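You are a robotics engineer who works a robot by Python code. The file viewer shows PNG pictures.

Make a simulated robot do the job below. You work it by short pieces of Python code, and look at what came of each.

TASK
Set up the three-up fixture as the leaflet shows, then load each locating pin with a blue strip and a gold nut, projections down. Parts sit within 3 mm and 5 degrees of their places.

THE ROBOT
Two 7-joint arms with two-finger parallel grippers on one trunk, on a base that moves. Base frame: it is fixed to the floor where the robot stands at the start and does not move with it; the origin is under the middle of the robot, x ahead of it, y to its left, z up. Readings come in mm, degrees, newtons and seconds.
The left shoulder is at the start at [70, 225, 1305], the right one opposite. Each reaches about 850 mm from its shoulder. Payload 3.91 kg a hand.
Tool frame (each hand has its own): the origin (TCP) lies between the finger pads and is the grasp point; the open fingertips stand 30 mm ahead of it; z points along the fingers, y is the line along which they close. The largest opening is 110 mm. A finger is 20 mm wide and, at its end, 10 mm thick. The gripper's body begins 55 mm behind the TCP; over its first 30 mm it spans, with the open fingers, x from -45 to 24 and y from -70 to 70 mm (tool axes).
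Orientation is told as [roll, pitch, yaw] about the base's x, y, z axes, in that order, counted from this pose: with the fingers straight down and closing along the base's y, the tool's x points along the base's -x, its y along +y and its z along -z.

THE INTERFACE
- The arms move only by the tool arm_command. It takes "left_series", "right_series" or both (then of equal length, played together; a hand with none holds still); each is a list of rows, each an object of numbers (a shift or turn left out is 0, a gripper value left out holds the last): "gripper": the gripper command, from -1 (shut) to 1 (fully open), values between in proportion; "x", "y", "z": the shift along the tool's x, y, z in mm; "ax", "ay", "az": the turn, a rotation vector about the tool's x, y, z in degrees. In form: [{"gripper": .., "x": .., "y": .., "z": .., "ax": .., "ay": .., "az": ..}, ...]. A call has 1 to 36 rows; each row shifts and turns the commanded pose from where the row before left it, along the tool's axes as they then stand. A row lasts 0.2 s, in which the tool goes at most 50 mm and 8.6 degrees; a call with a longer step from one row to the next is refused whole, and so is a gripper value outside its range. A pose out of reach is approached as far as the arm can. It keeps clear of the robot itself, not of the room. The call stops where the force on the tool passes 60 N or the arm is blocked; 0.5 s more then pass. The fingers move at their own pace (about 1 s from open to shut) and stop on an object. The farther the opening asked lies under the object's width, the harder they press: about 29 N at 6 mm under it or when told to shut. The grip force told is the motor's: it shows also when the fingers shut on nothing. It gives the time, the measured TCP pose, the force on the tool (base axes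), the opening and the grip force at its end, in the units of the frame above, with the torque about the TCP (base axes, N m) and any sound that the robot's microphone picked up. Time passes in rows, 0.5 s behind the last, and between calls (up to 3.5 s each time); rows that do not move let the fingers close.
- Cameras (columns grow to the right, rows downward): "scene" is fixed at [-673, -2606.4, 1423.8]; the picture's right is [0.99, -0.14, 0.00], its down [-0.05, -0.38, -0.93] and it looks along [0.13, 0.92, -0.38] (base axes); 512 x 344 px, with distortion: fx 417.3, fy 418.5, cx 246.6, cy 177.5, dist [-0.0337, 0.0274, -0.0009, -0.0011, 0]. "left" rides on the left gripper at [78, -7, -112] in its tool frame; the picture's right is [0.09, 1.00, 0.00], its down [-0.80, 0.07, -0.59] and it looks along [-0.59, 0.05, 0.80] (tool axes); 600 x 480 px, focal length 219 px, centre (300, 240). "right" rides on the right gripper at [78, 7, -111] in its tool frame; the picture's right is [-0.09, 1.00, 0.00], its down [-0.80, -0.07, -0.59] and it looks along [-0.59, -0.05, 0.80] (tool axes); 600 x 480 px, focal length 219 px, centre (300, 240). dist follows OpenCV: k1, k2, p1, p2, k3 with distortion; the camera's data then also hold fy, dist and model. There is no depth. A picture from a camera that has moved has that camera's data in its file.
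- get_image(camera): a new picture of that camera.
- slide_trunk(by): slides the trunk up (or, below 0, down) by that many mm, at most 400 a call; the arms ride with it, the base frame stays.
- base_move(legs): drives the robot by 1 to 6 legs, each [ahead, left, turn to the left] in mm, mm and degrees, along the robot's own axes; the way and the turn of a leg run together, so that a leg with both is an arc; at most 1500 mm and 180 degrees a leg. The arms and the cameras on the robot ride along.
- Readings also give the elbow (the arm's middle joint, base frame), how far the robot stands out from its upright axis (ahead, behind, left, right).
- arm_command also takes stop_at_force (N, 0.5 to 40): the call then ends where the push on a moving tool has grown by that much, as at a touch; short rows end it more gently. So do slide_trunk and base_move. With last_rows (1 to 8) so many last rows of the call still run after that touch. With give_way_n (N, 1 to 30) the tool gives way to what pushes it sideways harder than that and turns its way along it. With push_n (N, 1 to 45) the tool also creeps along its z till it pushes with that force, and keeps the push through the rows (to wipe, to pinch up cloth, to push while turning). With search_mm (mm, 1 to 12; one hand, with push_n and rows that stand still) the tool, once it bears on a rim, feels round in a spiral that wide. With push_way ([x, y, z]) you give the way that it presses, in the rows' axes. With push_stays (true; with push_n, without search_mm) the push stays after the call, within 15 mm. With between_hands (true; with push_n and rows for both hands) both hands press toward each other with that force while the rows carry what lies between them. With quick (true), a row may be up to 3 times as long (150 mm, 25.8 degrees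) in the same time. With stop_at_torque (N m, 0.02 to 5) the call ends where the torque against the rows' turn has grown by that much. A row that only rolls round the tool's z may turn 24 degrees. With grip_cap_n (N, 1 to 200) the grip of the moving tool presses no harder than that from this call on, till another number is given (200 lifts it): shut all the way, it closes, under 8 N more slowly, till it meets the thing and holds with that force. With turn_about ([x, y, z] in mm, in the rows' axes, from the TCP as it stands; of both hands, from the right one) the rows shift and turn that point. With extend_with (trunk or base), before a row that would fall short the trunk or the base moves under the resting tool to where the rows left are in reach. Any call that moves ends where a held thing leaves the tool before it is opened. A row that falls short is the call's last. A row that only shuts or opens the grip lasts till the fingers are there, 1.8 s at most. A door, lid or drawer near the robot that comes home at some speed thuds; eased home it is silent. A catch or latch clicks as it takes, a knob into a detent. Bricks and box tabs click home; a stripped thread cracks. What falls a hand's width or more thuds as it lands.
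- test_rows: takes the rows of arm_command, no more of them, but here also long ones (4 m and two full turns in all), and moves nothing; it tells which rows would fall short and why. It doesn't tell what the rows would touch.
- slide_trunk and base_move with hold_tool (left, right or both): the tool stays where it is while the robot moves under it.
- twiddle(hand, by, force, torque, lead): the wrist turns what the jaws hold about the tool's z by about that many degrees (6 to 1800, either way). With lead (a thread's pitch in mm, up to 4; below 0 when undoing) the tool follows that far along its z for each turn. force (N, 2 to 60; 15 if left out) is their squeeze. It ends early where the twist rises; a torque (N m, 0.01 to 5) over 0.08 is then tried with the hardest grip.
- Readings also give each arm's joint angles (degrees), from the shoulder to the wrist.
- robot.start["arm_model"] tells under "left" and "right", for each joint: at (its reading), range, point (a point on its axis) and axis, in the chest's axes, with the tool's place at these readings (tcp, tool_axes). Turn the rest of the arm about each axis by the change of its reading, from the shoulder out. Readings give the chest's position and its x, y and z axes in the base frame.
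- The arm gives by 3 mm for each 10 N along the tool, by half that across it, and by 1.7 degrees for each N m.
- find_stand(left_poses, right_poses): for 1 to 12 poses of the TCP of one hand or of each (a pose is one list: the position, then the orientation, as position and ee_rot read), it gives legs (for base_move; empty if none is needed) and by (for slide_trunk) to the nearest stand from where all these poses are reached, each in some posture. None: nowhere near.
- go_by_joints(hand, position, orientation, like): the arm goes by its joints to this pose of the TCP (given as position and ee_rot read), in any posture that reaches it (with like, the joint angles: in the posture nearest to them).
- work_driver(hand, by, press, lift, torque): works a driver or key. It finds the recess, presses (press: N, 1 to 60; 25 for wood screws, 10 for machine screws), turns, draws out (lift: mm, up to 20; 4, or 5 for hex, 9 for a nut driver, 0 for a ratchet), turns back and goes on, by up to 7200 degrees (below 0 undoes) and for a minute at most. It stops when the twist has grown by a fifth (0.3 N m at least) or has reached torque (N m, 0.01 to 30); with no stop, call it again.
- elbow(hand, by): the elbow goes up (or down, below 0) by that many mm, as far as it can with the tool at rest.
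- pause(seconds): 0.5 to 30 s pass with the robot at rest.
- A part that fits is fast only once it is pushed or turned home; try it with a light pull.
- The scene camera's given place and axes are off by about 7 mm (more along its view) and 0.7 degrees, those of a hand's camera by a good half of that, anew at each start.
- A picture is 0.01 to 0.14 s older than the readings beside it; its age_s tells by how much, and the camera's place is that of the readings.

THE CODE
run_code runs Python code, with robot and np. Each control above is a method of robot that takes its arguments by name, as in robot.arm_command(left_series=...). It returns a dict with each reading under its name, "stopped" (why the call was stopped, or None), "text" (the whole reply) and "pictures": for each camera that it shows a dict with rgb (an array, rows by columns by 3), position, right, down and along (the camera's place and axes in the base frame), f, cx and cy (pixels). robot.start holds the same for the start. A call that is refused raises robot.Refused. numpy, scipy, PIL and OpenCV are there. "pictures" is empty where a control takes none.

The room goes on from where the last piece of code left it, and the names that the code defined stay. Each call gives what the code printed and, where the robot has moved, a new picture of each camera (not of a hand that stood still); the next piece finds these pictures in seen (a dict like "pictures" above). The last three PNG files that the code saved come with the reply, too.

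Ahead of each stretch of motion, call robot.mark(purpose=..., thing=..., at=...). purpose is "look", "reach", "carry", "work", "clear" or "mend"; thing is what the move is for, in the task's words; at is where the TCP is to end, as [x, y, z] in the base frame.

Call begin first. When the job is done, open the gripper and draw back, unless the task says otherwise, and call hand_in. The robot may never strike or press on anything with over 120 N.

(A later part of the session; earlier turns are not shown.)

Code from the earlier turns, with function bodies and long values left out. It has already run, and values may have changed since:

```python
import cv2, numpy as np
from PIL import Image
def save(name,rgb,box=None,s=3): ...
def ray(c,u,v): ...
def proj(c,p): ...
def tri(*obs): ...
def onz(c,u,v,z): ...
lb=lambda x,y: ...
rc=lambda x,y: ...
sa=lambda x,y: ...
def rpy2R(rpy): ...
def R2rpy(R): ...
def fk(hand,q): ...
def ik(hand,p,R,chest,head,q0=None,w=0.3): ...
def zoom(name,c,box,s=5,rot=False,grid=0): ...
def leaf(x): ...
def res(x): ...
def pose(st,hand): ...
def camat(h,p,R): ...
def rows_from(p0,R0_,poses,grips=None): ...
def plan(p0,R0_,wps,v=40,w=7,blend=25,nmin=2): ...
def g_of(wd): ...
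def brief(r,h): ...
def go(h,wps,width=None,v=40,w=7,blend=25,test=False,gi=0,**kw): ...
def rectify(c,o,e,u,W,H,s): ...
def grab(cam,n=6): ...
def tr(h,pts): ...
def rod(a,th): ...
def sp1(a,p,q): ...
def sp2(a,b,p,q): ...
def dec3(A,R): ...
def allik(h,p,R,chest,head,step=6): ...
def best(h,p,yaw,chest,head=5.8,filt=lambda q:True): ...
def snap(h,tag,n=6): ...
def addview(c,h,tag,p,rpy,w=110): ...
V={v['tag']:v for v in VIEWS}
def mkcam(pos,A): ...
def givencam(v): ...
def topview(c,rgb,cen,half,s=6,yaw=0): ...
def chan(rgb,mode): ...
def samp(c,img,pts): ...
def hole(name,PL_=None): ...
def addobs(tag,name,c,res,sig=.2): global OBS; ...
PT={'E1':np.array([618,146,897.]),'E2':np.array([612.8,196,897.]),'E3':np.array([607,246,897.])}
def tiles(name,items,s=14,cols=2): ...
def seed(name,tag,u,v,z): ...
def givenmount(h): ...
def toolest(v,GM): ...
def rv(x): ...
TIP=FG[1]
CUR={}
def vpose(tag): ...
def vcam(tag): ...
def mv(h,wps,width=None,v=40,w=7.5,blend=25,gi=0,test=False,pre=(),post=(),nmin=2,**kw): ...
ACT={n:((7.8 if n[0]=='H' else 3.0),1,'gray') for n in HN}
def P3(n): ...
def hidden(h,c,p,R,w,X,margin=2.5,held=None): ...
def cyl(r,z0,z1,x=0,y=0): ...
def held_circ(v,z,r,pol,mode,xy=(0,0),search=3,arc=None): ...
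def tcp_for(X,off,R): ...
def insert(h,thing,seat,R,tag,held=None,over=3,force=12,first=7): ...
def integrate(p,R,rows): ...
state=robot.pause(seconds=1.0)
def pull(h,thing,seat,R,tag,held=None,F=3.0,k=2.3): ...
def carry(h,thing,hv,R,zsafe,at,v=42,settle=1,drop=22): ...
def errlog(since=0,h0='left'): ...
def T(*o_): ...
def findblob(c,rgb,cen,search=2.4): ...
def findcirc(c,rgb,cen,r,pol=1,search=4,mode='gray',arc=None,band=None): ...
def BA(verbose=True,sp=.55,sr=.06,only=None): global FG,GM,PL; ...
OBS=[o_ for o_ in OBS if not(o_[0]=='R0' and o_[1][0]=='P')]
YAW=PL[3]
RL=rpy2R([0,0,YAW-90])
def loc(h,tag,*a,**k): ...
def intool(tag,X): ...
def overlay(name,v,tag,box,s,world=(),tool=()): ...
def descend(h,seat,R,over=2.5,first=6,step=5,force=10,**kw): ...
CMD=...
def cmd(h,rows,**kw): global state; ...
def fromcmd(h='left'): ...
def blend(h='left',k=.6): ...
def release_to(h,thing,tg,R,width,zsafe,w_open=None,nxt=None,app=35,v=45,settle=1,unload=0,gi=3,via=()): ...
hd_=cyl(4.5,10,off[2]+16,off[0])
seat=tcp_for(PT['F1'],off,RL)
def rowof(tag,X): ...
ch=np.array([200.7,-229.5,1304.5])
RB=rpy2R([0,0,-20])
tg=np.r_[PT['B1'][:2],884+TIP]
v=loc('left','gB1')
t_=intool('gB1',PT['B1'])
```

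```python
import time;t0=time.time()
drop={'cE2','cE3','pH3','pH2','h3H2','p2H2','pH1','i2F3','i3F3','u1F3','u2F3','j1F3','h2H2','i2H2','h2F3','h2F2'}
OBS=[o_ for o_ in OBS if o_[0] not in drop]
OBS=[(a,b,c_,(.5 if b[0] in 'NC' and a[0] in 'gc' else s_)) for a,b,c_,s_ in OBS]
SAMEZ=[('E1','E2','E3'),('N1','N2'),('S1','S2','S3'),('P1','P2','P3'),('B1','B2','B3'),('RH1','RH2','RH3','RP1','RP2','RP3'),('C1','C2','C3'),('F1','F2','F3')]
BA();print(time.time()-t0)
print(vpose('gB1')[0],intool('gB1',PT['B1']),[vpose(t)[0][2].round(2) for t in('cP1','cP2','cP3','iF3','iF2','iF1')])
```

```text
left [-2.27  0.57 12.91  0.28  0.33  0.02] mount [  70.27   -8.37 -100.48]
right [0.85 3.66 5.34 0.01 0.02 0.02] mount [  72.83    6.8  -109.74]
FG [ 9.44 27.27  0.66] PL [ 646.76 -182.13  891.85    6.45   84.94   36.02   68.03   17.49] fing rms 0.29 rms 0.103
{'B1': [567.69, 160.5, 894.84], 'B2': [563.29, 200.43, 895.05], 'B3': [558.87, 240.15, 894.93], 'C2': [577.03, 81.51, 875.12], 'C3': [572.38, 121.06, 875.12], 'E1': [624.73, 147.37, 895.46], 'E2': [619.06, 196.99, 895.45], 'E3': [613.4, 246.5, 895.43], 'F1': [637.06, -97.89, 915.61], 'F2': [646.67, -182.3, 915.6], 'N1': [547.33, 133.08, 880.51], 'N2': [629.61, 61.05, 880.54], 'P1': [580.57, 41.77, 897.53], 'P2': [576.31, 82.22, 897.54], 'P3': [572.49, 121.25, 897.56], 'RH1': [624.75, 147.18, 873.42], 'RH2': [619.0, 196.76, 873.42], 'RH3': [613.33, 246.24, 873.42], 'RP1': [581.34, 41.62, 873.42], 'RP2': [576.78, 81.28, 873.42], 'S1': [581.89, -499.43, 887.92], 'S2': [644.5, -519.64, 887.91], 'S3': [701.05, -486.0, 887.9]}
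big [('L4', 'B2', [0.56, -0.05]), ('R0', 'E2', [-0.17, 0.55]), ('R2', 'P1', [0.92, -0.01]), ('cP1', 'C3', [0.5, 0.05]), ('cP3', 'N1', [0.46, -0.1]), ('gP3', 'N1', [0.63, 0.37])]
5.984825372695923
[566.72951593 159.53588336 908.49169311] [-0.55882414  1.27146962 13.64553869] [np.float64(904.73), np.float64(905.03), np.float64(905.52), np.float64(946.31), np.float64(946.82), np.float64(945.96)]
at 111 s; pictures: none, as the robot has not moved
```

```python
for i in'123':PT['F'+i]=hole('H'+i)+[0,0,21.9]
OBS=[o_ for o_ in OBS if o_[1][0]!='F']
ZR=PT['RH1'][2]
ACT.pop('B1')
robot.mark(purpose="reach",thing="black rest",at=tg.round().tolist())
cmd('left',[{'y':.8},{'gripper':-1}])
v=loc('left','cB1');t_=intool('cB1',PT['B1']);print(t_,held_circ(v,t_[2],6,0,'gray',t_[:2],2))
assert 9.5<state['left_gripper_width']<13
off=np.array([t_[0],0,t_[2]+PT['B1'][2]-ZR]);hd_=cyl(6.5,t_[2],off[2]+14,off[0])
seat=tcp_for(hole('a3m'),off,RB);print(seat)
fromcmd()
carry('left','black rest',seat+[0,0,19],RB,992,seat,v=40)
v=loc('left','hB1',held=hd_,n=8)
print(CUR['left'][0]-seat)
overlay('a.png',v,'hB1',(262,160,342,245),13,[(hole('a3m'),3.1)],[(t_*[1,0,1],6),(off,6),(off+[0,0,12],2.8)])
tiles('b.png',[(V[t],(285,175,320,245)) for t in('gB1','cB1','hB1')],s=14,cols=3)
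```

```text
t 111.6 l p [567.6, 160.6, 909.0] [-0.1, 0.0, -19.6] F [-0.8, 0.1, 0.5] w 11.6 gf 29.7  
cB1 vis [566.62 160.78 908.93] [ -0.16  -0.04 -19.62] vis-aim [0.3  1.02 0.19] dv [-0.76 -0.14  0.17 -0.    0.    0.  ] ['N1', 'RH3', 'RP1', 'RP2'] rms 0.026000000000000002
[-1.08639959  0.13282576 14.08267048] (array([-1.55975227,  0.26277059, 14.08267048]), np.float64(5.621446467048838), 0.27049460131695546, 38.83377936069765)
[ 619.48548987 -270.2053206   927.35003943]
t 115.7 l p [619.1, -270.8, 945.9] [-0.1, 0.0, -19.6] F [-0.8, 0.4, 0.0] w 11.5 gf 28.9  
hB1 vis [ 619.04 -271.66  946.4 ] [-1.300e-01 -1.000e-02 -1.965e+01] vis-aim [-0.45 -1.46  0.05] dv [-0.73 -0.6   0.51  0.    0.01 -0.  ] ['a1m', 'a1r', 'a2l', 'a2m', 'a2r', 'a3l', 'b1m', 'b1r', 'b2l', 'b2m', 'b2r', 'b3l', 'b3m', 'b3r'] rms 0.072
[-0.44516522 -1.45648474 19.05370201]
at 116 s; pictures: scene, left, a.png, b.png
```

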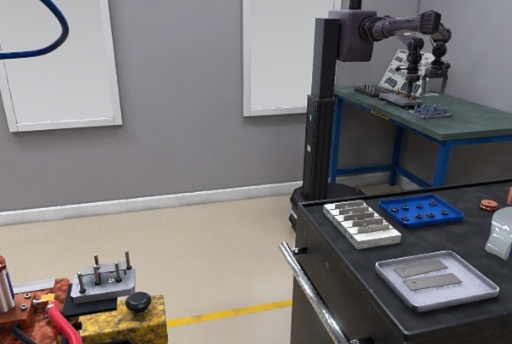

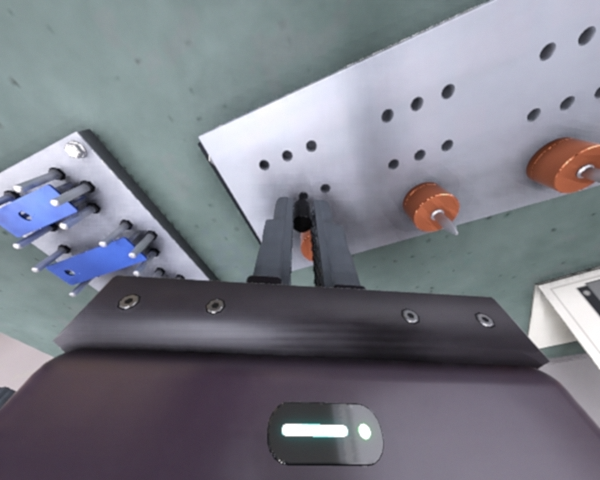

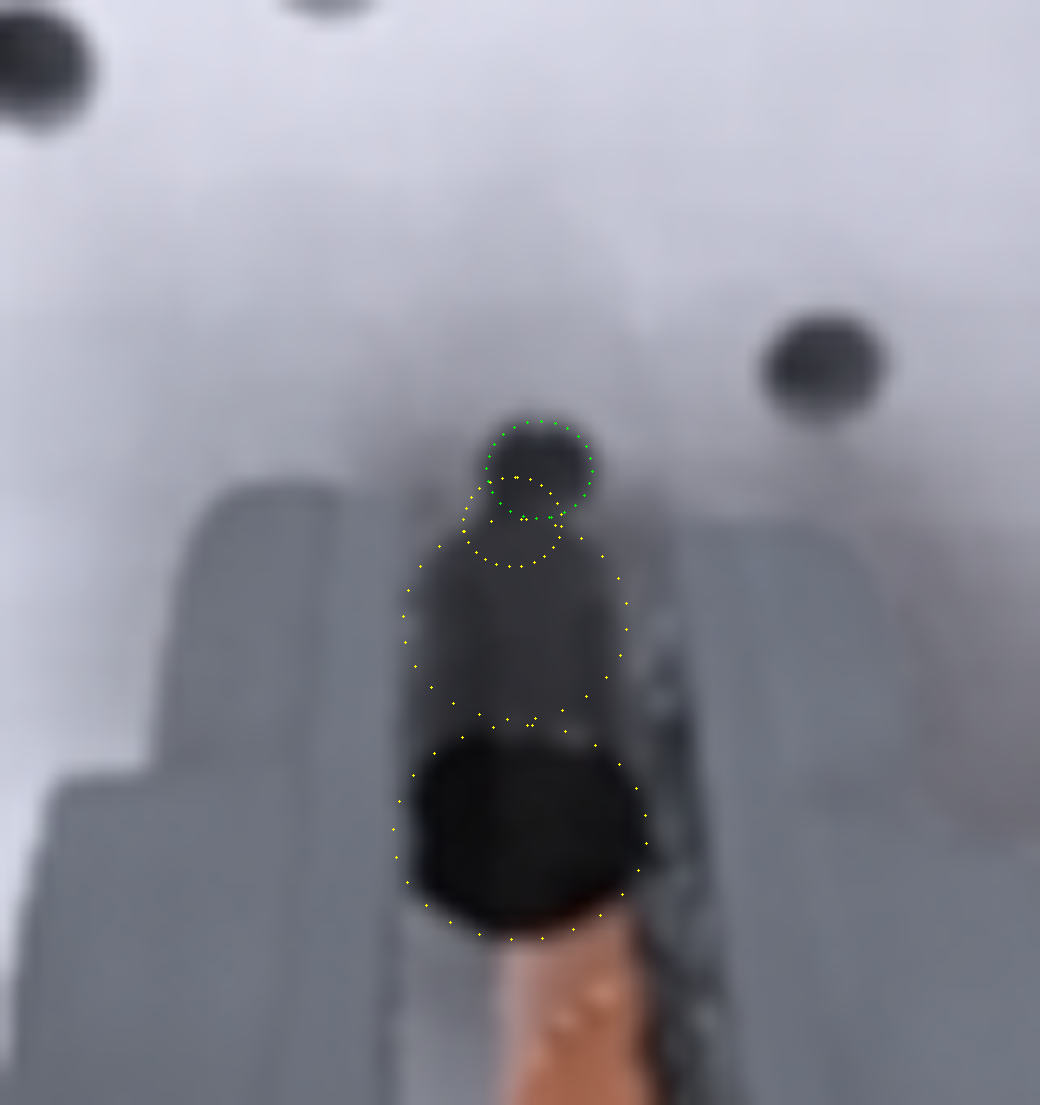

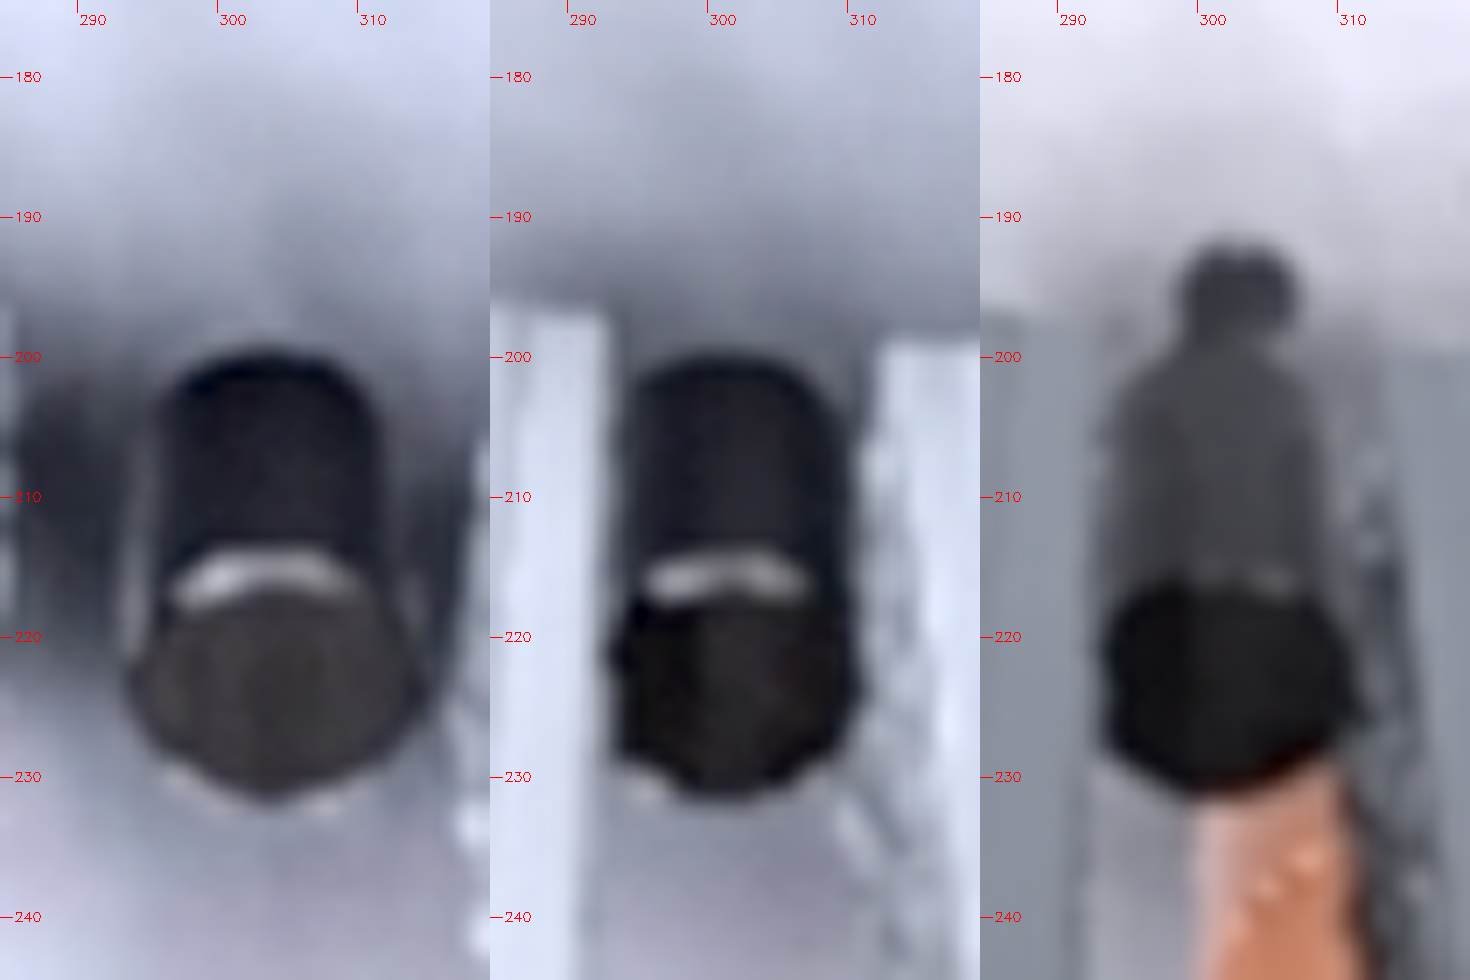

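```python
blend(k=.62)
r,v,d=insert('left','black rest',seat,RB,'iB1',hd_,over=3.5,force=14,first=2.5)
if 'snap' in r['text'] and d[2]<1.2: ok,f1=pull('left','black rest',seat,RB,'pB1',hd_,F=2.3)
overlay('a.png',V['hB1'],'hB1',(395,125,600,250),7,[(PT['F2'],15),(PT['F2'],4),(PT['F2']+[0,0,23.7],1),(PT['F1'],15),(PT['F1'],4)])
```

```text
blend: vis-cmd [-0.45 -1.46  0.05]
t 117.3 l p [620.1, -271.7, 926.8] [-0.1, -0.1, -20.2] F [-0.8, 0.8, 9.7] w 11.5 gf 28.7  
iB1 vis [ 619.55 -270.53  927.3 ] [-2.000e-02 -3.000e-02 -2.016e+01] vis-aim [-0.55  1.17  0.5 ] dv [-0.17  1.33  0.58  0.06 -0.    0.03] ['a1r', 'a2l', 'a2m', 'a2r', 'b1r', 'b2l', 'b2m', 'b2r', 'b3l', 'b3m', 'b3r'] rms 0.07800000000000001
   vis-seat [ 0.06 -0.32 -0.05]
at 117 s; pictures: scene, left, a.png
```

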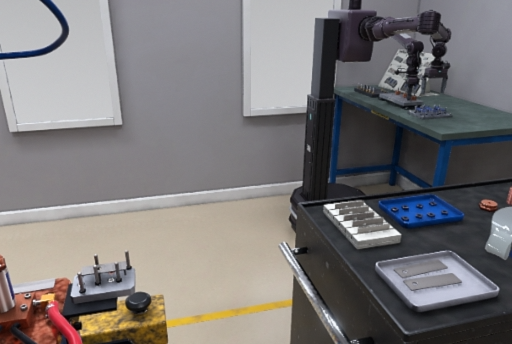

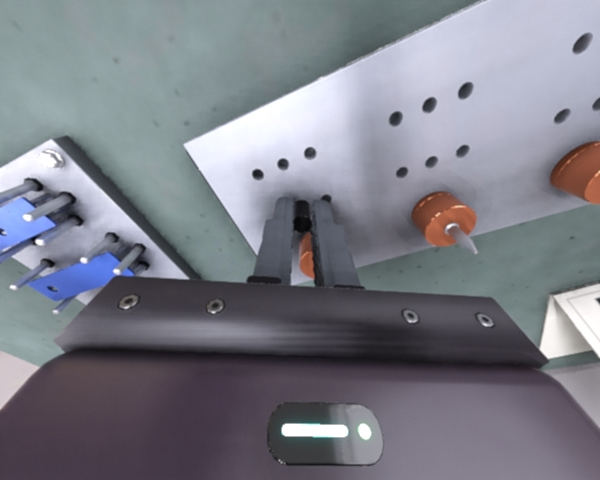

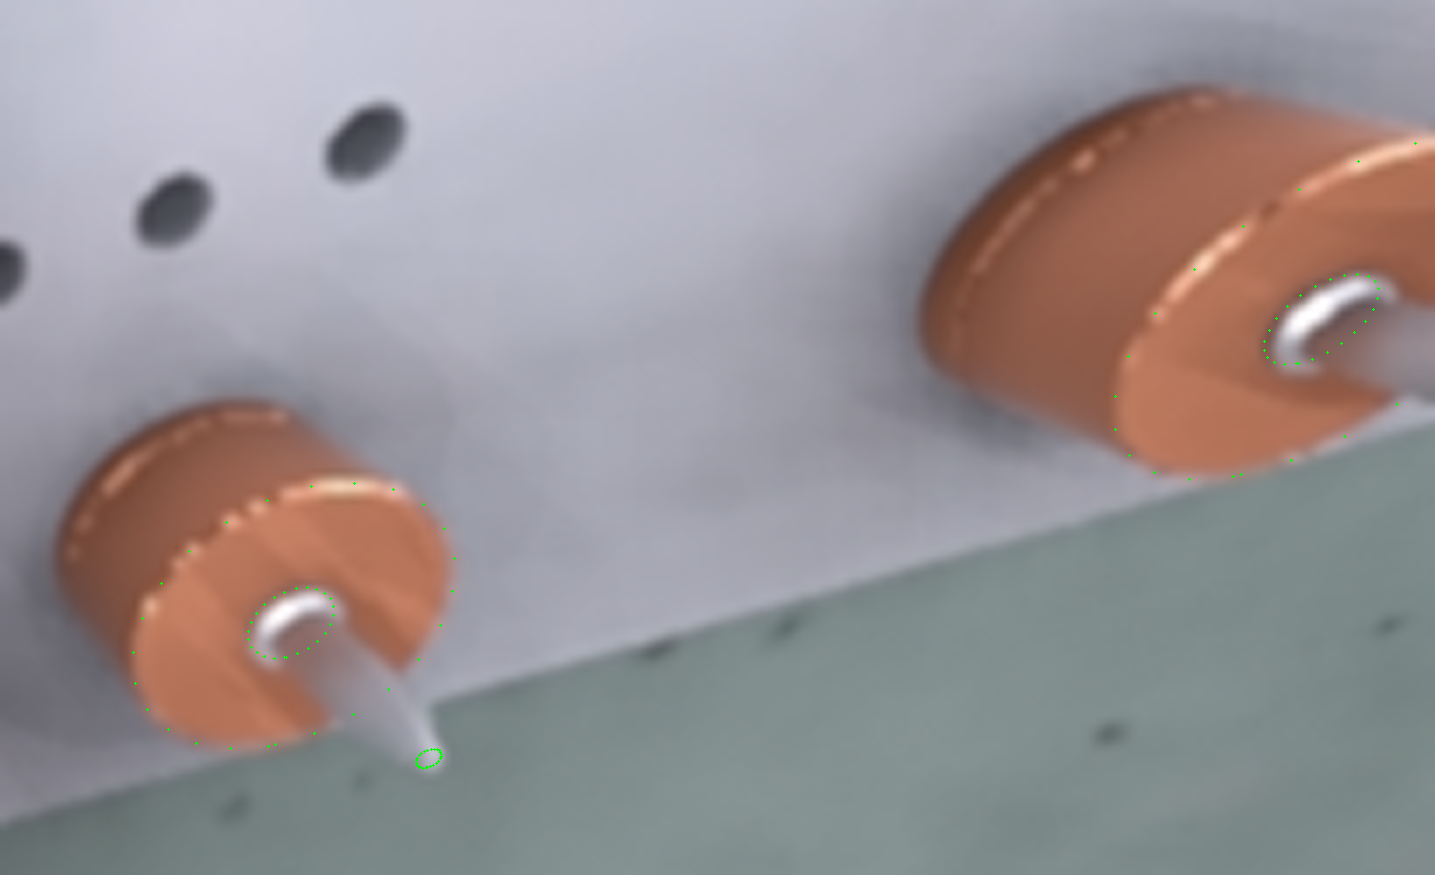

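```python
robot.mark(purpose="work",thing="black rest",at=np.round(seat).tolist())
r=cmd('left',[{'z':2},{'z':2}])
v=loc('left','i2B1',held=hd_,show=False);print((CUR['left'][0]-seat).round(2))
ok,f1=pull('left','black rest',seat,RB,'pB1',hd_,F=-2.5) if False else (None,None)
f0=state['left_force'][2];by=(f0+2.2)/2.35
r=cmd('left',[{'z':-by*.45},{'z':-by*.35},{'z':-by*.2}])
v=loc('left','pB1',held=hd_,show=False);print((CUR['left'][0]-seat).round(2))
tiles('b.png',[(V[t],(285,175,320,245)) for t in('iB1','i2B1','pB1')],s=14,cols=3)
```

```text
t 117.9 l p [620.1, -271.8, 926.7] [0.0, -0.1, -20.2] F [-1.1, 2.4, 19.3] w 11.6 gf 29.3  
[ 0.05 -0.34 -0.1 ]
t 118.8 l p [619.9, -271.9, 927.2] [0.1, 0.0, -20.0] F [1.8, 0.3, -0.5] w 11.5 gf 29.2  
[-0.02 -0.45  0.26]
at 119 s; pictures: scene, b.png
```

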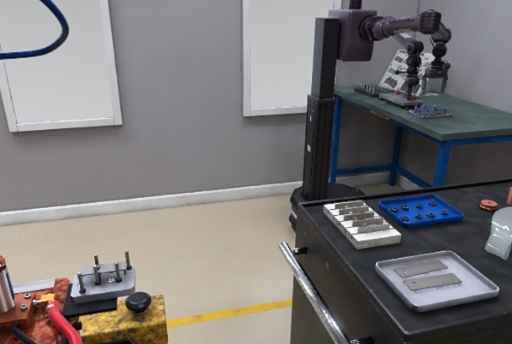

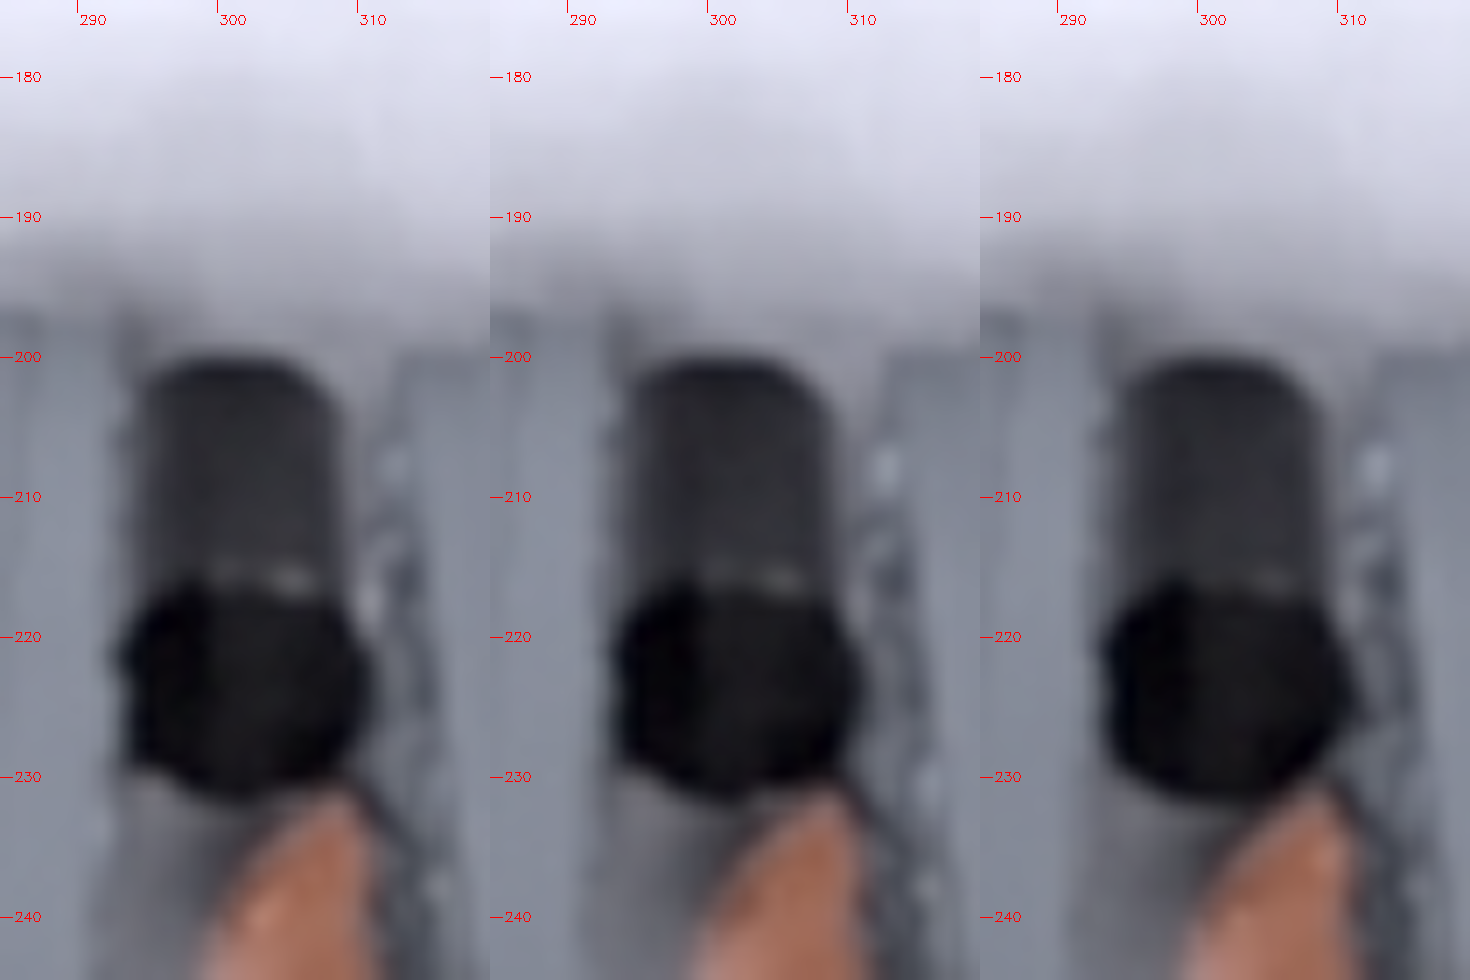

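```python
ACT.pop('a3m');PT['RB1']=np.r_[PT['B1'][:2],ZR];ACT['RB1']=(3.05,1,'gray')
def centre_grip(h,thing,t_,tag,lo,hi,dz=0):
    robot.mark(purpose="reach",thing=thing,at=np.round(CMD[h][0]).tolist())
    dy=float(np.sign(t_[1])*max(abs(t_[1])*.75-.1,0)) if abs(t_[1])>.55 else 0
    cmd(h,([{'y':dy,'z':dz}] if dy or dz else [])+[{'gripper':-1}])
    v=loc(h,tag);assert lo<state[h+'_gripper_width']<hi;return v
def pick_rest(i,hn,first=False):
    global off,hd_,seat,t_,v
    B='B%d'%i;v=loc('left','g'+B);t_=intool('g'+B,PT[B]);print(t_,held_circ(v,t_[2],6,0,'gray',t_[:2],2));ACT.pop(B)
    assert abs(t_[0])<4 and abs(t_[1])<3.5 and t_[2]<20
    v=centre_grip('left','black rest',t_,'c'+B,9.5,13);t_=intool('c'+B,PT[B]);print(t_,held_circ(v,t_[2],6,0,'gray',t_[:2],2))
    off=np.array([t_[0],0,t_[2]+PT[B][2]-ZR]);hd_=cyl(6.5,t_[2],off[2]+14,off[0]);seat=tcp_for(hole(hn),off,RB)
    fromcmd();carry('left','black rest',seat+[0,0,18],RB,992,seat,v=40)
    v=loc('left','h'+B,held=hd_,n=8);print(CUR['left'][0]-seat)
    overlay('a.png',v,'h'+B,(262,160,342,245),10,[(hole(hn),3.1)],[(t_*[1,0,1],6),(off,6),(off+[0,0,12],2.8)])
tg=np.r_[PT['B2'][:2],884.5+TIP]
release_to('left','black rest',tg,RB,21,982,nxt='black rest')
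pick_rest(2,'b2m')
```

```text
t 120.2 l p [619.0, -270.8, 929.0] [0.1, 0.1, -20.0] F [0.3, -0.9, 0.0] w 20.6 gf 0.0  
t 124.6 l p [562.4, 199.7, 909.5] [0.0, -0.2, -19.7] F [-0.3, -0.3, -0.5] w 20.6 gf 0.0  
gB2 vis [562.18 199.57 909.57] [ -0.14  -0.18 -19.68] vis-aim [-1.11 -0.86 -2.2 ] dv [-0.67 -0.46 -0.23 -0.02 -0.    0.05] ['N1', 'RP1', 'RP2', 'RP3'] rms 0.18600000000000003
[-0.70897054  1.21757948 14.52006614] (array([-1.01550419,  0.92286445, 14.52006614]), np.float64(5.6447634483488), 0.38817530177858317, 25.96586334133341)
t 125.3 l p [561.7, 200.9, 910.5] [0.0, -0.1, -19.7] F [0.1, 0.8, 0.0] w 11.8 gf 29.6  
cB2 vis [561.95 200.64 910.35] [ -0.07  -0.05 -19.61] vis-aim [-0.23  1.07  0.78] dv [-0.57 -0.64 -0.53  0.    0.01  0.03] ['N1', 'RP1', 'RP2', 'RP3'] rms 0.19
[-1.31728104  0.2740998  15.3008664 ] (array([-1.22645717,  0.10711758, 15.3008664 ]), np.float64(5.744958524588448), 0.314218189881079, 39.83396465342482)
t 130.4 l p [579.7, -188.5, 946.6] [0.0, -0.1, -19.7] F [-0.5, 0.0, -0.1] w 11.8 gf 28.6  
hB2 vis [ 579.74 -189.14  946.39] [ -0.05  -0.05 -19.66] vis-aim [ 1.82  0.17 -0.39] dv [-0.68 -1.09  0.06 -0.02  0.    0.01] ['a1l', 'a1m', 'a1r', 'a3r', 'b1l', 'b1m', 'b1r', 'b2l', 'b3l', 'b3m', 'b3r'] rms 0.05600000000000001
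[ 1.81710344  0.1700566  17.61307218]
at 130 s; pictures: scene, left, a.png
```

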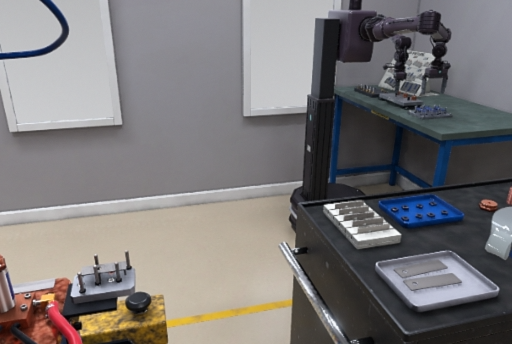

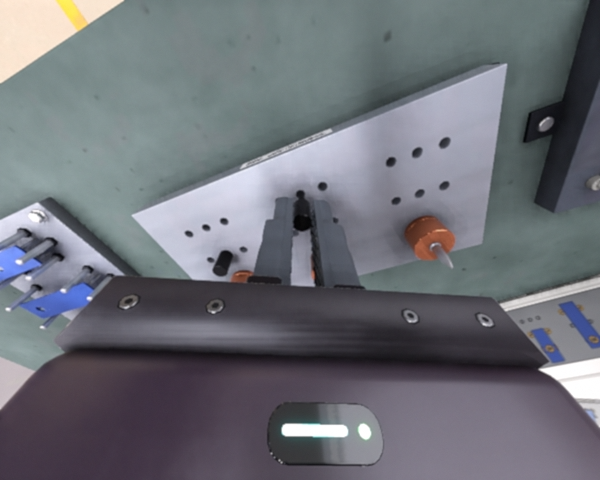

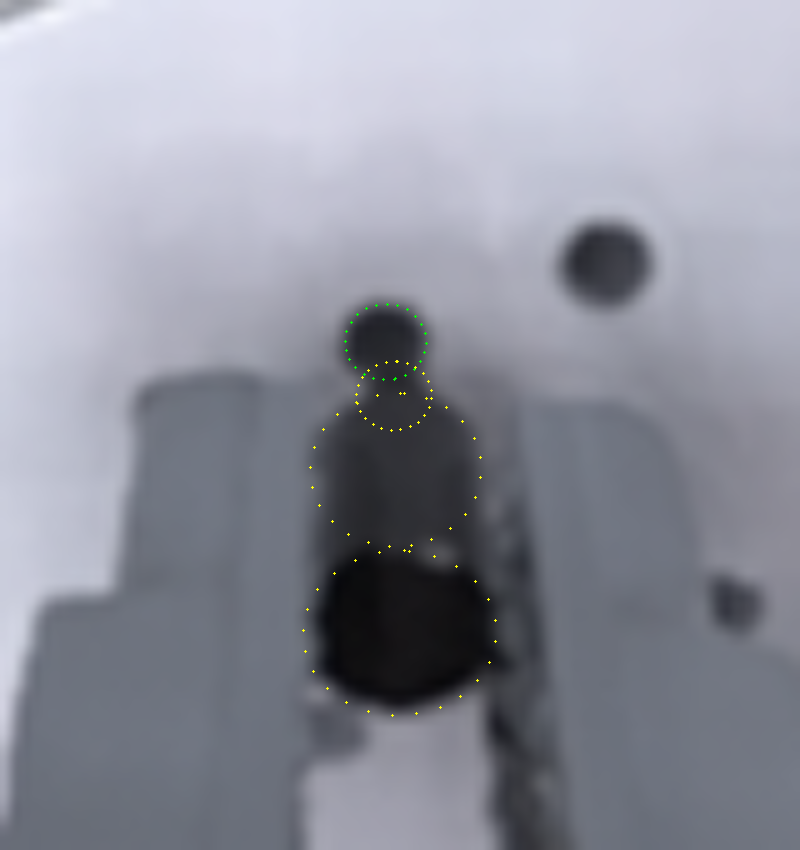

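```python
blend(k=.62)
r,v,d=insert('left','black rest',seat+[.15,0,0],RB,'iB2',hd_,over=3,force=12,first=2.5)
if abs(d[2])<1.2:
    ACT.pop('b2m');PT['RB2']=np.r_[PT['B2'][:2],ZR];ACT['RB2']=(3.05,1,'gray')
    tg=np.r_[PT['B3'][:2],884.5+TIP]+[.6,.6,0]
    release_to('left','black rest',tg,RB,21,982,nxt='black rest',unload=state['left_force'][2]/2.3)
    pick_rest(3,'a1m')
```

```text
blend: vis-cmd [ 1.82  0.17 -0.39]
t 131.9 l p [577.5, -188.5, 929.2] [-0.1, -0.3, -19.6] F [2.5, 0.1, 6.3] w 11.8 gf 29.1  
iB2 vis [ 577.79 -189.42  928.32] [ -0.07  -0.38 -19.63] vis-aim [ 0.29 -0.92 -0.88] dv [-0.13 -1.1  -0.57  0.   -0.01 -0.  ] ['a1l', 'a1m', 'a1r', 'b1l', 'b1m', 'b1r', 'b3l', 'b3m', 'b3r'] rms 0.072
   vis-seat [-0.28 -0.1  -0.45]
t 132.9 l p [574.7, -188.7, 928.7] [-0.2, 0.0, -20.0] F [0.4, -0.1, -0.4] w 20.8 gf 0.1  
t 137.2 l p [557.7, 239.9, 910.2] [-0.1, -0.1, -19.6] F [-0.3, -0.1, 0.6] w 20.8 gf 0.1  
gB3 vis [557.32 238.8  909.8 ] [ -0.1   -0.02 -19.58] vis-aim [-2.15 -1.95 -1.97] dv [-0.48 -0.79 -0.4   0.01  0.01  0.01] ['N1', 'RP2', 'RP3', 'RB1'] rms 0.148
[-1.00206583  1.81227279 14.8710534 ] (array([-1.20239086,  2.12680355, 14.8710534 ]), np.float64(5.765702255434487), 0.43923429607816866, 26.856326943981838)
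t 138.2 l p [558.0, 241.5, 909.8] [-0.2, 0.0, -19.6] F [0.2, -0.2, 0.1] w 11.6 gf 28.7  
cB3 vis [557.7  240.69 909.93] [ -0.18   0.05 -19.62] vis-aim [0.37 1.89 0.13] dv [-0.15 -0.5  -0.62  0.02  0.01  0.03] ['N1', 'RP2', 'RP3', 'RB1'] rms 0.15400000000000003
[-1.30346588 -0.07293155 15.00070124] (array([-1.661041  ,  0.25585259, 15.00070124]), np.float64(5.66248059174189), 0.2814806631179904, 41.16018077150207)
t 142.3 l p [598.4, -101.8, 944.7] [-0.1, 0.0, -19.6] F [-0.2, 0.0, -0.2] w 11.6 gf 28.9  
hB3 vis [ 599.01 -102.5   945.01] [ -0.1   -0.03 -19.61] vis-aim [-1.2  -1.18 -1.34] dv [ 0.27 -0.4   0.46 -0.07 -0.07  0.  ] ['a1l', 'a2l', 'a2m', 'a2r', 'a3l', 'b1l', 'b1m', 'b1r', 'b2l', 'b3l', 'b3m', 'b3r', 'N2', 'RP1', 'RP2'] rms 0.15000000000000002
[-1.19966878 -1.18388009 16.65511864]
at 142 s; pictures: scene, left, a.png
```

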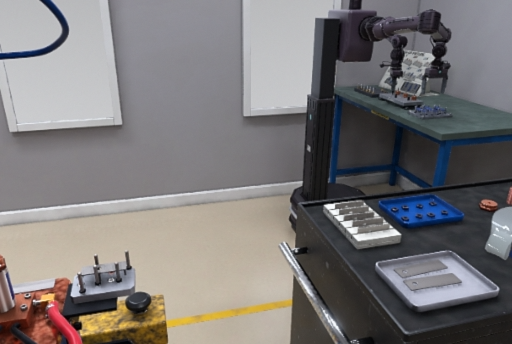

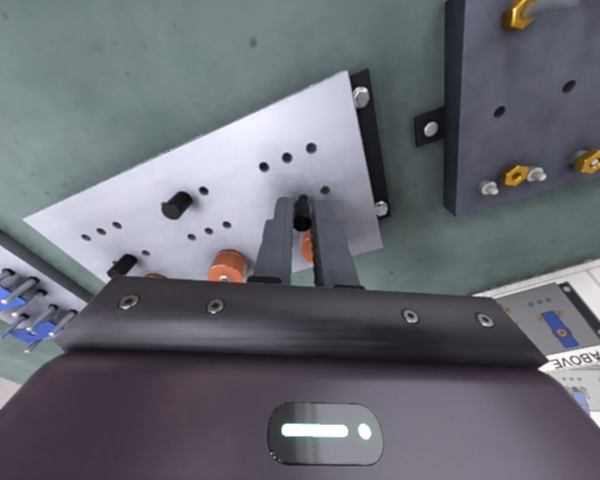

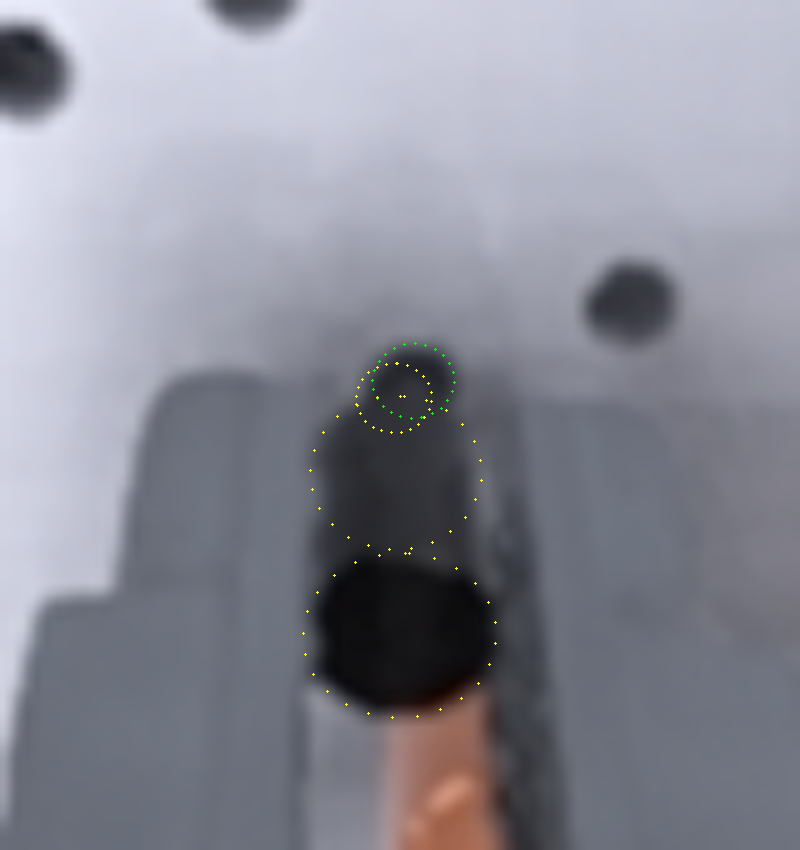

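```python
blend(k=.7)
r,v,d=insert('left','black rest',seat,RB,'iB3',hd_,over=3,force=12,first=2)
fw=np.array([np.cos(np.radians(YAW)),np.sin(np.radians(YAW)),0]);lf=np.array([-fw[1],fw[0],0])
base3=PT['RP2']-50*fw
for i in range(1,7):PT['G%d'%i]=np.r_[(base3+(i-2)*40*lf)[:2],910.]
for i in range(1,7):
    ob=[]
    for t in('L4','gE1','gE2','gE3','gP1','gP2','gP3','gB1','gB2','gB3'):
        c=vcam(t);X=PT['G%d'%i];p,R=vpose(t)
        if hidden('left',c,p,R,V[t]['w'],X,3):continue
        f=findblob(c,V[t]['rgb'],X,2.5)
        if f and f[3]>25:ob.append((c,*proj(c,f[0])))
    print(i,PT['G%d'%i].round(1),tri(*ob))
ims=[topview(vcam(t),V[t]['rgb'],np.r_[PT[g][:2],z],16,10,YAW) for z in (881,) for t,g in(('gB1','G4'),('gB1','G5'),('gP1','G3'),('gP2','G4'))]
Image.fromarray(np.hstack(ims)).save('a.png')
overlay('b.png',V['gB1'],'gB1',(40,140,240,260),7,[(np.r_[PT['G%d'%i][:2],z],r_) for i in(1,2,3) for z,r_ in((ZR,7),(881,7),(905,3),(910,1.5))])
```

```text
blend: vis-cmd [-1.2  -1.18 -1.34]
t 143.8 l p [599.7, -99.7, 927.8] [-0.1, 0.2, -20.1] F [1.0, -0.4, 4.9] w 11.6 gf 29.3  
iB3 vis [ 600.05 -100.89  928.51] [ -0.15   0.08 -20.13] vis-aim [ 0.35 -1.19  0.71] dv [-0.33 -0.72  0.63 -0.08 -0.05  0.05] ['a2l', 'a2m', 'a2r', 'a3l', 'b1l', 'b1m', 'b1r', 'b2l', 'b3l', 'b3m', 'b3r', 'N2', 'RP1', 'RP2'] rms 0.10800000000000001
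   vis-seat [-0.15  0.42  0.16]
1 [531.6  35.9 910. ] (array([531. ,  35.5, 911. ]), [0.6, 0.7, 0.2])
2 [527.1  75.6 910. ] (array([526.9,  75. , 910.4]), [0.3, 0.3, 0.3, 0.3, 0.1, 0.3])
3 [522.6 115.4 910. ] (array([522.6, 114.8, 910.4]), [0.7, 0.2, 0.5, 0.3, 0.1, 0.4, 0.4, 0.4])
4 [518.1 155.1 910. ] (array([518.2, 154.6, 910.6]), [0.5, 0.2, 0.6, 0.7, 0.4, 0.2, 0.0, 0.5])
5 [513.6 194.9 910. ] (array([513.6, 194.5, 910.6]), [0.2, 0.6, 0.3, 1.0, 0.3, 0.3])
6 [509.1 234.6 910. ] (array([509.2, 233.9, 910.4]), [0.2, 0.3, 0.1, 0.2, 0.4])
at 144 s; pictures: scene, left, a.png, b.png
```

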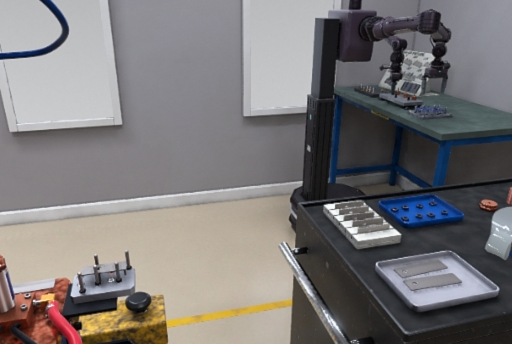

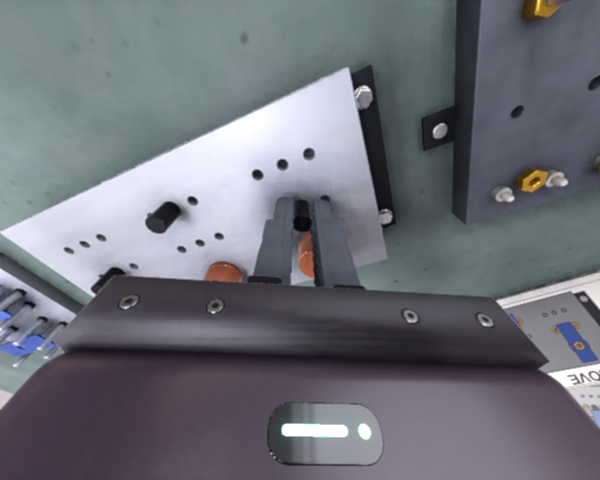

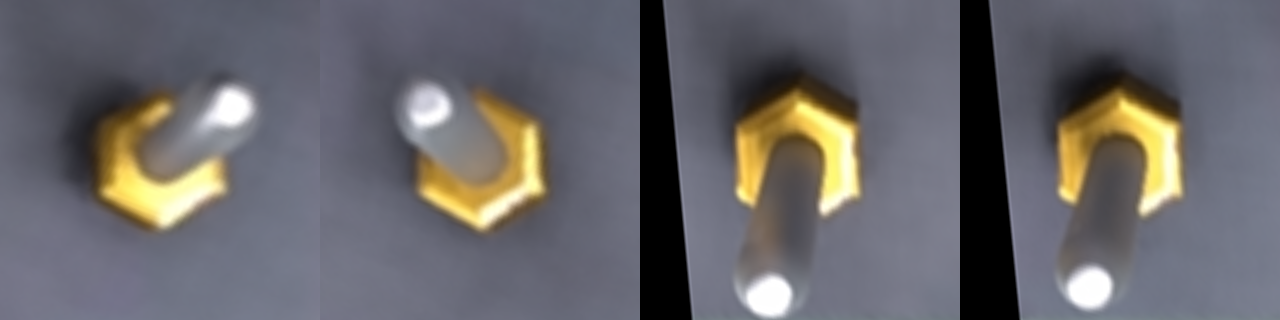

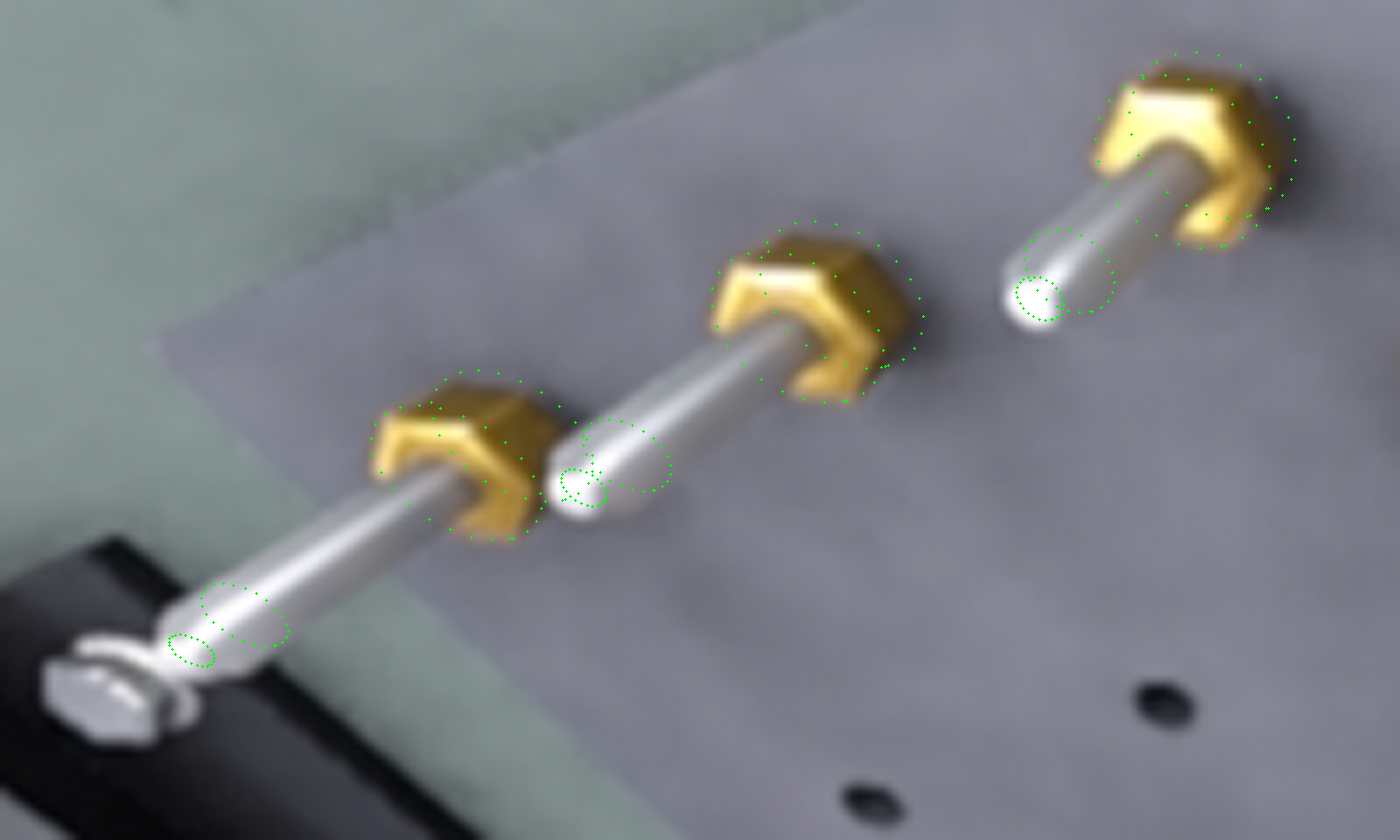

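```python
ACT.pop('a1m');PT['RB3']=np.r_[PT['B3'][:2],ZR];ACT['RB3']=(3.05,1,'gray')
for i in range(1,7):
    PT['G%d'%i]=np.r_[PT['G%d'%i][:2]+[0,-.35],910.5];ACT['G%d'%i]=(0,0,'');PT['RG%d'%i]=np.r_[PT['G%d'%i][:2]+[0,.15],ZR]
SAMEZ+=[tuple('G%d'%i for i in range(1,7))]
def gtarget(i,hn):
    return np.r_[PT['RG%d'%i][:2],ZR+17.5+TIP]-RL[:,0]*(3 if hn[2]=='r' else -3)+[.5,.3,0]
def look_guide(i):
    G='G%d'%i;ACT.pop(G,None);v=loc('left','g'+G);t_=intool('g'+G,PT['R'+G]);tp=intool('g'+G,PT[G]);print(t_,tp,held_circ(v,tp[2],0,0,'',tp[:2],2))
    overlay('b.png',v,'g'+G,(262,170,342,265),9,[(PT['R'+G]+[0,0,8],7),(PT[G],1.5)]);return t_
tg=gtarget(1,'a3r')
release_to('left','black rest',tg,RL,16,978,w_open=21,nxt='guide pin',unload=2,gi=4)
t_=look_guide(1)
```

```text
t 144.7 l p [600.4, -100.0, 927.0] [0.0, 0.4, -20.1] F [-0.3, 0.0, 0.2] w 20.6 gf 0.1  
t 148.1 l p [530.9, 32.1, 917.5] [-0.1, 0.0, -83.3] F [0.2, -0.5, -0.1] w 15.4 gf 0.0  
gG1 vis [531.62  33.37 917.13] [-1.00e-01 -7.00e-02 -8.32e+01] vis-aim [-0.82  0.35 -1.06] dv [ 0.35  0.51  0.19 -0.05 -0.01  0.05] ['N1', 'N2', 'RH1', 'RP1', 'RP2', 'RP3', 'G2', 'G3'] rms 0.6000000000000001
[ 2.36642416  0.33540779 43.70737606] [2.17503919 0.2561389  6.62909097] (array([ 4.42193243, -0.37626683,  6.62909097]), 0.0, 0.0, 59.05139403587603)
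at 148 s; pictures: scene, left, b.png
```

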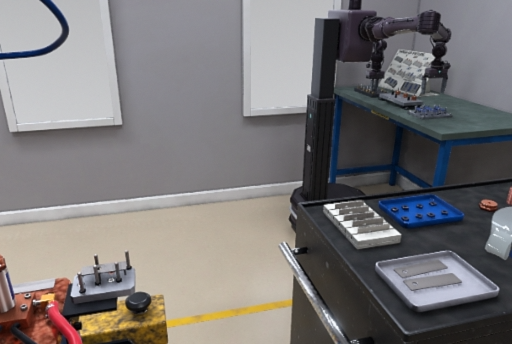

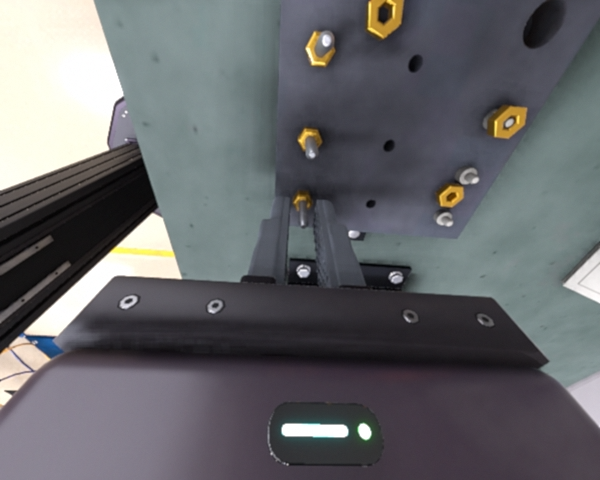

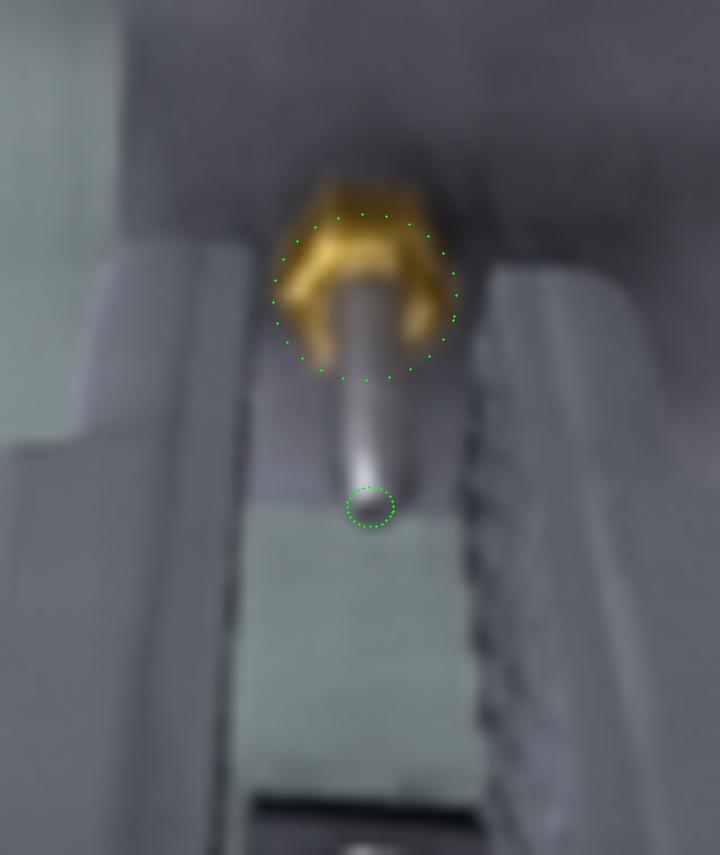

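```python
for i in range(1,7):ACT.pop('G%d'%i,None)
NUTACT={n:ACT.pop(n) for n in('N1','N2')};OBS=[o_ for o_ in OBS if o_[0]!='gG1']
def hexpts(cen,r,a0=90):return [np.array(cen)+r*np.array([np.cos(a),np.sin(a),0]) for a in np.radians(a0+np.arange(7)*60)]
def overlay2(name,v,tag,box,s,world=(),tool=(),polys=(),wpolys=()):
    overlay(name,v,tag,box,s,world,tool);a=np.array(Image.open(name))
    for cam,pl,col in((mkcam(*MOUNT[v['hand']]),polys,(0,255,255)),(vcam(tag),wpolys,(255,0,255))):
        for P_ in pl:cv2.polylines(a,[((proj(cam,np.array(P_))-box[:2]+.5)*s).round().astype(np.int32)],False,col,1)
    Image.fromarray(a).save(name)
def grip_guide(i,hn,t_):
    global off,hd_,seat,v
    G='G%d'%i
    assert abs(t_[0])<6 and abs(t_[1])<3.5 and 39<t_[2]<49
    v=centre_grip('left','guide pin',t_,'c'+G,3.5,7);t_=intool('c'+G,PT['R'+G]);print(t_)
    off=np.array([t_[0],0,t_[2]]);hd_=cyl(7,off[2]-9,off[2],off[0])+cyl(3,5,off[2]+14,off[0]);seat=tcp_for(hole(hn),off,RL)
    fromcmd();carry('left','guide pin',seat+[.4,.4,18],RL,990,seat,v=40)
    v=loc('left','h'+G,held=hd_,n=8);print(CUR['left'][0]-seat)
    overlay2('a.png',v,'h'+G,(267,165,337,250),11,[(hole(hn),3.1)],[(off+[0,0,12],2.8),(off-[0,0,37],1.5)],[hexpts(off,6.93),hexpts(off-[0,0,8],6.93)])
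t_=look_guide(1)
grip_guide(1,'a3r',t_)
```

```text
gG1 vis [531.48  33.14 917.18] [-3.000e-02  3.000e-02 -8.314e+01] vis-aim [-0.15 -0.23  0.04] dv [ 0.21  0.28  0.23  0.05 -0.06  0.11] ['RH1', 'RP1', 'RP2', 'RP3'] rms 0.41200000000000003
[ 2.49898913  0.46297332 43.75625306] [2.37250032 0.42260205 6.67762703] (array([ 4.38694692, -0.36913658,  6.67762703]), 0.0, 0.0, 61.497378057709795)
t 148.9 l p [531.0, 32.1, 917.9] [-0.1, 0.0, -83.3] F [0.4, -0.1, 0.2] w 4.5 gf 28.9  
cG1 vis [531.62  33.23 917.49] [-6.000e-02  4.000e-02 -8.315e+01] vis-aim [0.15 0.08 0.31] dv [ 0.23  0.4   0.11  0.05 -0.05  0.1 ] ['RH1', 'RP1', 'RP2', 'RP3'] rms 0.36200000000000004
[ 2.42773892  0.3305789  44.07122442]
t 152.3 l p [622.4, -289.7, 953.6] [-0.1, 0.0, -83.3] F [0.6, 0.1, -0.3] w 4.5 gf 29.1  
hG1 vis [ 622.74 -290.04  955.12] [-1.100e-01  2.000e-02 -8.326e+01] vis-aim [-0.41 -0.07  1.2 ] dv [ 0.06 -0.38  0.55  0.    0.    0.02] ['a2r', 'a3l', 'b2r', 'b3l', 'b3m', 'b3r'] rms 0.064
[-6.98846277e-03  3.25882668e-01  1.92022826e+01]
at 152 s; pictures: scene, left, b.png, a.png
```

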